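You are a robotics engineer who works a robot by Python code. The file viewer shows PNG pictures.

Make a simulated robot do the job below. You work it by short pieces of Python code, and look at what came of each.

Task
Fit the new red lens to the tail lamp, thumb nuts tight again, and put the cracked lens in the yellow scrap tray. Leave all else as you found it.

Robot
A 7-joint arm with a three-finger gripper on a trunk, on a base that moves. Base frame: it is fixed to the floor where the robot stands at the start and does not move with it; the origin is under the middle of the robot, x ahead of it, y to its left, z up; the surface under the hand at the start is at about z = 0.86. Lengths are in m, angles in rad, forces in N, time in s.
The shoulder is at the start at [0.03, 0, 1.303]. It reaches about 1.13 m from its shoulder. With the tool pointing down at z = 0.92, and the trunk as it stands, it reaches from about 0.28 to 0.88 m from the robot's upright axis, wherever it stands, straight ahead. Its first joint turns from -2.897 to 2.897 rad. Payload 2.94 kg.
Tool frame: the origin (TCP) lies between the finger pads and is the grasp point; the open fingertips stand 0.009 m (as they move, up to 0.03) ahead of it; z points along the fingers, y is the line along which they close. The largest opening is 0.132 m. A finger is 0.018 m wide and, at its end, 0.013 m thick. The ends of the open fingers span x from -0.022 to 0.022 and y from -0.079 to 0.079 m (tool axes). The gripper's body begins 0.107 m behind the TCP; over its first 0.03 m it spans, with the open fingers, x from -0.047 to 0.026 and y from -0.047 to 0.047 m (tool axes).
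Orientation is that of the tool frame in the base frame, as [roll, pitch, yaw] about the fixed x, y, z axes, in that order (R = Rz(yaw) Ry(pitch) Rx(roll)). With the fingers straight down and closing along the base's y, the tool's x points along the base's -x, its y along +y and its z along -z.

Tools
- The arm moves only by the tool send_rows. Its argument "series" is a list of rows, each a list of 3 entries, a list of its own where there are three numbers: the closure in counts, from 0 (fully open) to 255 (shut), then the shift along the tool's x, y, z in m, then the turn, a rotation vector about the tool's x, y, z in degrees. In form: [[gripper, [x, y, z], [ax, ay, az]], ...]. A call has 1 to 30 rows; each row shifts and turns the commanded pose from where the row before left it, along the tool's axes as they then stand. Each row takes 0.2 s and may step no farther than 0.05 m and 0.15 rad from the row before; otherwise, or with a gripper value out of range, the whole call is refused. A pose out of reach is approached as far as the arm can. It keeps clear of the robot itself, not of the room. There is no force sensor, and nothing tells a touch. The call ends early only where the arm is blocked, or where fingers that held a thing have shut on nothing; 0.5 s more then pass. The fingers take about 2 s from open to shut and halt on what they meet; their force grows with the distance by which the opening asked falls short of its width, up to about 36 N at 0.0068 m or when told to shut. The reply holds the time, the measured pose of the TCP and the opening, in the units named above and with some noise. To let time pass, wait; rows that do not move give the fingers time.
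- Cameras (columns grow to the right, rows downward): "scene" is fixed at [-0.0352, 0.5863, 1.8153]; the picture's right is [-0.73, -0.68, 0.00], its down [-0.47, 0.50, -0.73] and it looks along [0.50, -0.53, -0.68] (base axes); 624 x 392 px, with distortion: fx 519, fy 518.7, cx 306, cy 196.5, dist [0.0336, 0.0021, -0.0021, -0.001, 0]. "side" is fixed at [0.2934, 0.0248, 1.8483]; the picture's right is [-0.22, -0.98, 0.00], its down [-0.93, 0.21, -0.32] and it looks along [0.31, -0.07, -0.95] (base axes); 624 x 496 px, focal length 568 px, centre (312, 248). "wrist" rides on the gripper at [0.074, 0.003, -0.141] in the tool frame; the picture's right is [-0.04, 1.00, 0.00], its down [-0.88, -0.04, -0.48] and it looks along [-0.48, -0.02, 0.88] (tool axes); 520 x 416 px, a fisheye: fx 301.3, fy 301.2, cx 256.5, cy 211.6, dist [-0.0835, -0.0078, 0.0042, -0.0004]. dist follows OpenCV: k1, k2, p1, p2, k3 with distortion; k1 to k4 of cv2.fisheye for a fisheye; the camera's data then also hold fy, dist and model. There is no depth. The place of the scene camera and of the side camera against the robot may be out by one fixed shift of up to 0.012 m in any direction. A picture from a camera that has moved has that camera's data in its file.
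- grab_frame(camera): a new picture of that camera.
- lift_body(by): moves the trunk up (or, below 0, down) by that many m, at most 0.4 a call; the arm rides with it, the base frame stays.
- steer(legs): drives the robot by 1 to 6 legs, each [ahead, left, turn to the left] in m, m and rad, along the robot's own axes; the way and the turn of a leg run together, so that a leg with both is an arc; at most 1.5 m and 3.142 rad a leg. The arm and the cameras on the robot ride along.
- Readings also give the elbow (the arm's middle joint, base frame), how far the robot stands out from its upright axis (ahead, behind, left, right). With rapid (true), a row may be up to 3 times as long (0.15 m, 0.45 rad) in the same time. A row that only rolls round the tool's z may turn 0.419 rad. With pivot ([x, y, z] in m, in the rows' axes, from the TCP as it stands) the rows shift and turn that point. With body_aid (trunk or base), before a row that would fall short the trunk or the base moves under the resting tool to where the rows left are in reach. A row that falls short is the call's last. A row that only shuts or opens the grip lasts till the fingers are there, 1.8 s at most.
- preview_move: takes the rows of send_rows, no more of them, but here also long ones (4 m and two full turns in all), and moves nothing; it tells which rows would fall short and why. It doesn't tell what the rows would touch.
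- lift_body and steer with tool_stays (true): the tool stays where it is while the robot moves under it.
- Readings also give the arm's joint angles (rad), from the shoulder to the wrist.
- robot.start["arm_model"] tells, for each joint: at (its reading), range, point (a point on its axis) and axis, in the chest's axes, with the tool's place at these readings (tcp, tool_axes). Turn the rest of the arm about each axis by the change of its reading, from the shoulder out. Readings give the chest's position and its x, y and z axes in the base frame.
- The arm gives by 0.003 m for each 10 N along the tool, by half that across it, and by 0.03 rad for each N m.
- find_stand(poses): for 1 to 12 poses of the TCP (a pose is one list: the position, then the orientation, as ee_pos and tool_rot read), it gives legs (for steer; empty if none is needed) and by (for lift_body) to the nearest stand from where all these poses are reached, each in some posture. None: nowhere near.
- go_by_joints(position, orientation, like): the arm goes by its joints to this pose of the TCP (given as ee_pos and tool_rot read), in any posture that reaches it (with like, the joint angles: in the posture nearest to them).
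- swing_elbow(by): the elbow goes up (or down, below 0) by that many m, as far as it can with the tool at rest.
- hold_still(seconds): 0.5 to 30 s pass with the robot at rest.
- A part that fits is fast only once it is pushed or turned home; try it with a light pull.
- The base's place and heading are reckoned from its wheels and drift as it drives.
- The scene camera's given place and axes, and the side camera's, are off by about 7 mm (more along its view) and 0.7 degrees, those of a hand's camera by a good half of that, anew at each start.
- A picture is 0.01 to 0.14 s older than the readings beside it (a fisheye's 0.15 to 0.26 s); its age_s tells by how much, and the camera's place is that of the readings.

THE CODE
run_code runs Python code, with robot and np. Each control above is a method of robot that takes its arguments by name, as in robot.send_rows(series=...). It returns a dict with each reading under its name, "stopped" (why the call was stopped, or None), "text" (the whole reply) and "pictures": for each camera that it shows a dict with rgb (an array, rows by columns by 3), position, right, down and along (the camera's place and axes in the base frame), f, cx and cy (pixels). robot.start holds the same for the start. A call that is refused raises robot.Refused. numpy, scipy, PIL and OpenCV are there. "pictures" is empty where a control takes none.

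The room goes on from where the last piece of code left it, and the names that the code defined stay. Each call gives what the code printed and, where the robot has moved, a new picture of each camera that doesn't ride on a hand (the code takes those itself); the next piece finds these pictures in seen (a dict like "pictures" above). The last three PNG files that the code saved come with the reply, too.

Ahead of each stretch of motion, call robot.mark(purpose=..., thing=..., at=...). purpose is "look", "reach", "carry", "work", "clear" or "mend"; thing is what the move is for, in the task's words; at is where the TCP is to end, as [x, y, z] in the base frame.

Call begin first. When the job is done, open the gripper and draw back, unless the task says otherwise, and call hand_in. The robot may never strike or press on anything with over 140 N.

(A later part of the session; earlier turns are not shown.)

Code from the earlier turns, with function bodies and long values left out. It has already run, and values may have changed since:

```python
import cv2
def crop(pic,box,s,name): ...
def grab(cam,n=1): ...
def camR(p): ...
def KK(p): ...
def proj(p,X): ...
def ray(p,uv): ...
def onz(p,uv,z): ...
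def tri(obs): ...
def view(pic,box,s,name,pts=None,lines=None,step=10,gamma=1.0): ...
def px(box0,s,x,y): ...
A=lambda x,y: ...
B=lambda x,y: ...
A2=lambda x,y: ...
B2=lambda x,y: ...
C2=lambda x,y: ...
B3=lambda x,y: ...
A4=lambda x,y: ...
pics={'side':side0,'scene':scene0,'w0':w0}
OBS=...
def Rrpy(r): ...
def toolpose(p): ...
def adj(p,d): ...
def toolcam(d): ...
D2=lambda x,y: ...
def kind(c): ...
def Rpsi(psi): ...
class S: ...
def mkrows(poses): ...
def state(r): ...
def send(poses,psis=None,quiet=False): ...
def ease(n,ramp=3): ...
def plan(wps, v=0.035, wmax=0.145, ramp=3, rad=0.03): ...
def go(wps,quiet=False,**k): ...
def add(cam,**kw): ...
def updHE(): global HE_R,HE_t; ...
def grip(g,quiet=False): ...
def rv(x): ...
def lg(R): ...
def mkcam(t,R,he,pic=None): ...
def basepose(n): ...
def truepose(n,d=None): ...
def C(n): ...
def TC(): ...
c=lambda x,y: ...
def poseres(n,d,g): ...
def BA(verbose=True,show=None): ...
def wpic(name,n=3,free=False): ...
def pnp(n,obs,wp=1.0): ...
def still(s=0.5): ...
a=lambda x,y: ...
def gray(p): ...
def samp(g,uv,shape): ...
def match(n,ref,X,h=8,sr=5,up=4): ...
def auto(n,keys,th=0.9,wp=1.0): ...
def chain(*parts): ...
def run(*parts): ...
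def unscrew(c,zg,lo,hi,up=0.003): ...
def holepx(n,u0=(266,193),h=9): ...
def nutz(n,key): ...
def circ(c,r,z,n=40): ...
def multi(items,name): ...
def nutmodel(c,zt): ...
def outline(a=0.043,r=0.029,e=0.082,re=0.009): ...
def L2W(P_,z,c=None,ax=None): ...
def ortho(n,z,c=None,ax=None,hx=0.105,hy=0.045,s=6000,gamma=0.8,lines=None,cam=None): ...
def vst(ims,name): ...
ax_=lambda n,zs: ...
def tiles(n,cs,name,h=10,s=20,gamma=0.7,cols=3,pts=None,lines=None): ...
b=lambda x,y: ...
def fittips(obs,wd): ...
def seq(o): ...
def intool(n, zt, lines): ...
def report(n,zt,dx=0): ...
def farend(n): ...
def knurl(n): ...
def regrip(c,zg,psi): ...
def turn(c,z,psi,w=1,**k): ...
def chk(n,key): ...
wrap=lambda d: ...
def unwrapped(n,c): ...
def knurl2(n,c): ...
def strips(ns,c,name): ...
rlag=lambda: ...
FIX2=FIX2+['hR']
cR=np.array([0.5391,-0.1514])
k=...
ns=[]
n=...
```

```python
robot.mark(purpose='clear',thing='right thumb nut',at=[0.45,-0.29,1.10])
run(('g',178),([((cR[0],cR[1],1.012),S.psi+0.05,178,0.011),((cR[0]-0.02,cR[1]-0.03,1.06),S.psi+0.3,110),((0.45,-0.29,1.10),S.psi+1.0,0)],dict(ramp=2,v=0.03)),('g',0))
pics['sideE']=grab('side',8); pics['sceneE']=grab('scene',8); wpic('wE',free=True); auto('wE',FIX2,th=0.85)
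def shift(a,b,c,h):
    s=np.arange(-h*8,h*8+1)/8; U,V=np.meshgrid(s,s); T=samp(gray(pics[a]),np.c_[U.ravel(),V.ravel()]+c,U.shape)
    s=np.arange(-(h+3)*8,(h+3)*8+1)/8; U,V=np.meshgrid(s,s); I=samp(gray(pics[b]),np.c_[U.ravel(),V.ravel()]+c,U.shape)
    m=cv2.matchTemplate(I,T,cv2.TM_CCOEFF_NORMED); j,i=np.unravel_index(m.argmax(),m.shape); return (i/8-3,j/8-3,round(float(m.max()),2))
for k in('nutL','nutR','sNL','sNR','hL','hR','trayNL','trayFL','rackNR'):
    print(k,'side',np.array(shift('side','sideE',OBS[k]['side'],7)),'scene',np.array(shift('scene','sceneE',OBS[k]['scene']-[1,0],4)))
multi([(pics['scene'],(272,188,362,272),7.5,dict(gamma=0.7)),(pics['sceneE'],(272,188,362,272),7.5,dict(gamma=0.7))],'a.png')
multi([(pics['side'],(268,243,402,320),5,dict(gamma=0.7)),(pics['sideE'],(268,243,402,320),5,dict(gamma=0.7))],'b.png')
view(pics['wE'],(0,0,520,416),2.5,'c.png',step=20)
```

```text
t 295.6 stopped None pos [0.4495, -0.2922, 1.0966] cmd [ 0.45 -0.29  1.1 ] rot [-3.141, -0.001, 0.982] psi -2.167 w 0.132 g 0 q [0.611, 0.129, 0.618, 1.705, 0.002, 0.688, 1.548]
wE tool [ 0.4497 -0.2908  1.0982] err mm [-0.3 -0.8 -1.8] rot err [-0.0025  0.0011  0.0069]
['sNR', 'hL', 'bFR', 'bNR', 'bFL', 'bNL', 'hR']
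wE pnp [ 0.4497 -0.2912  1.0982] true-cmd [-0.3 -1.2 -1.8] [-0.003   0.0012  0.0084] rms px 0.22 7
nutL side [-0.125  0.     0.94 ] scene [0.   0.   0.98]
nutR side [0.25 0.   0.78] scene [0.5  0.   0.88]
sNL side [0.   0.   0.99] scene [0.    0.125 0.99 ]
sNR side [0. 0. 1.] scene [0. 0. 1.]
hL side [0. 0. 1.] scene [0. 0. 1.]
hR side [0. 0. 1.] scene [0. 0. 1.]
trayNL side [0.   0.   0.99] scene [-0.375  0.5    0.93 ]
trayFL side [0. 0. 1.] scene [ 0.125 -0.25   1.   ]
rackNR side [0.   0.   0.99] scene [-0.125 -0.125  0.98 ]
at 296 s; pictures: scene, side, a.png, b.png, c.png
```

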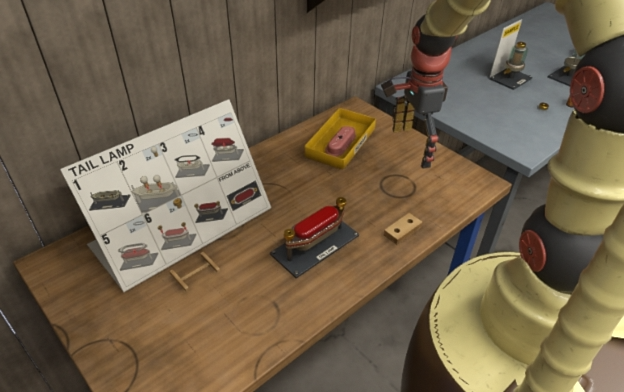

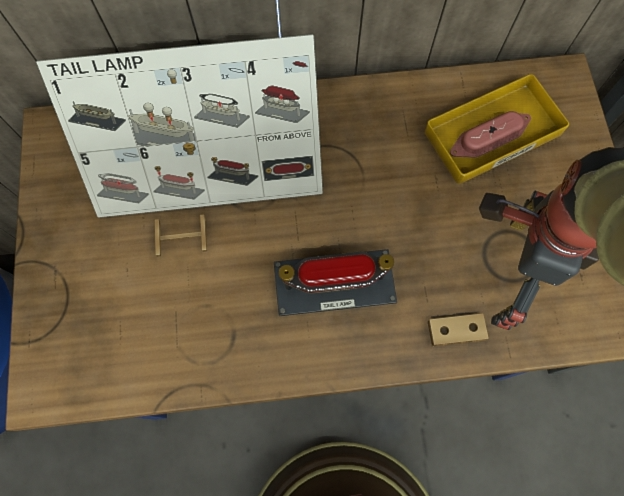

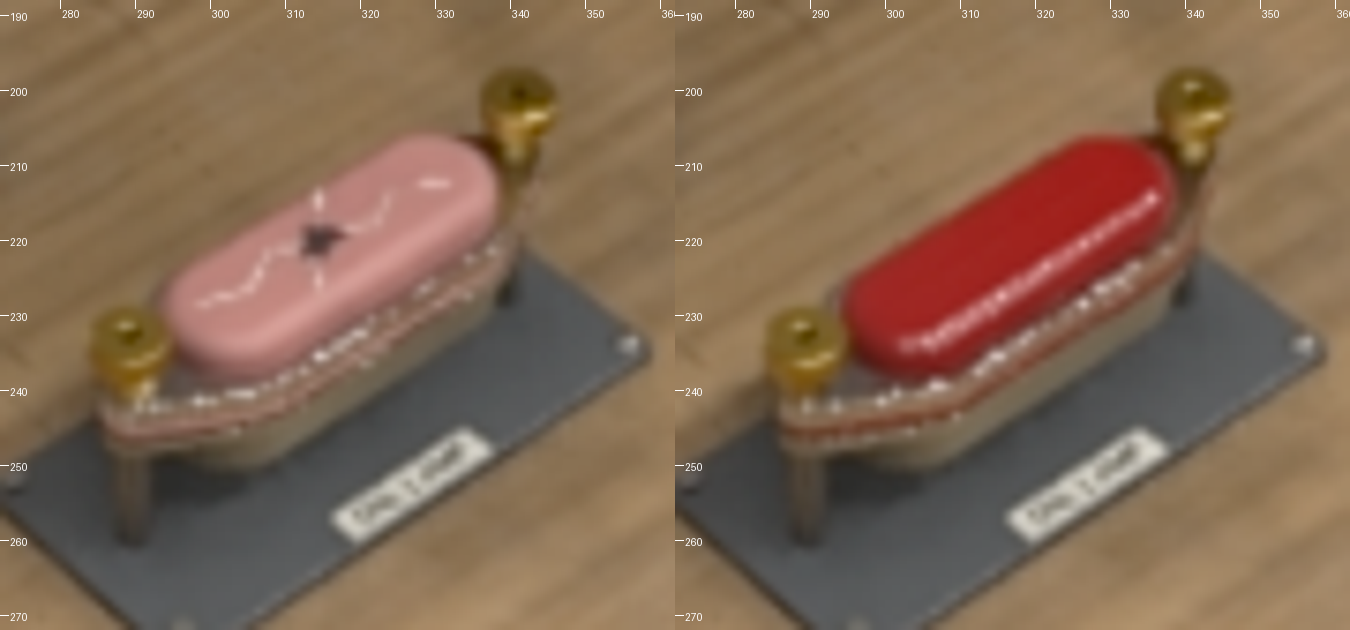

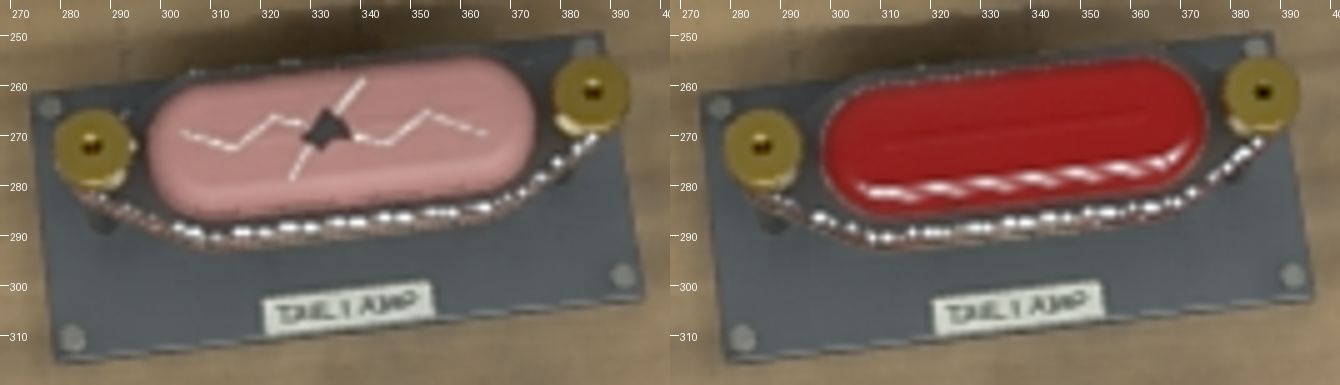

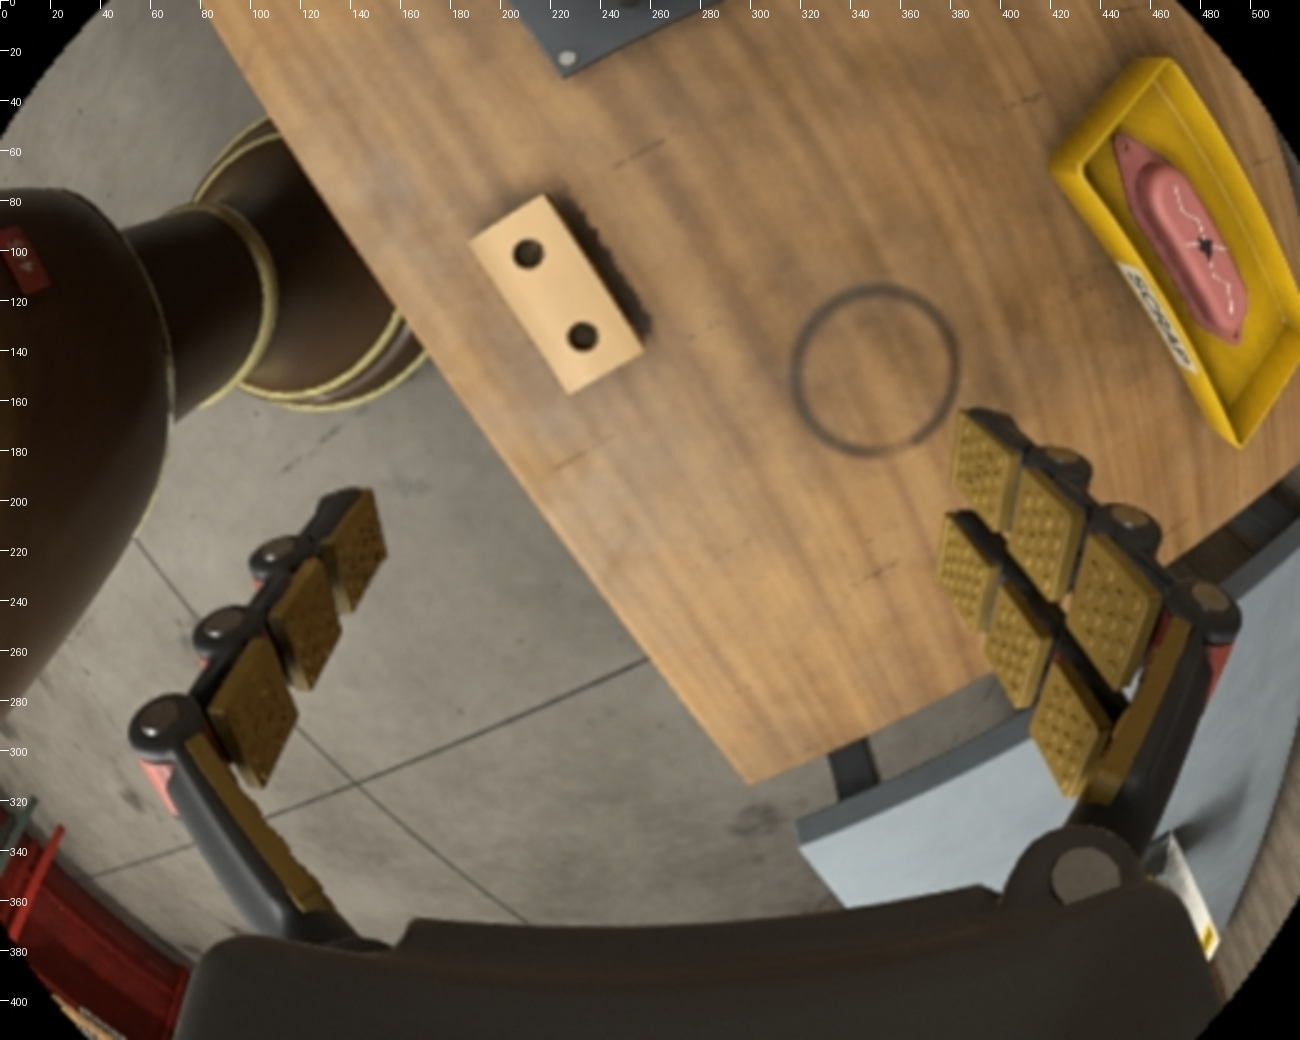

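Request:
hand_in()

```text
Handed in.
```

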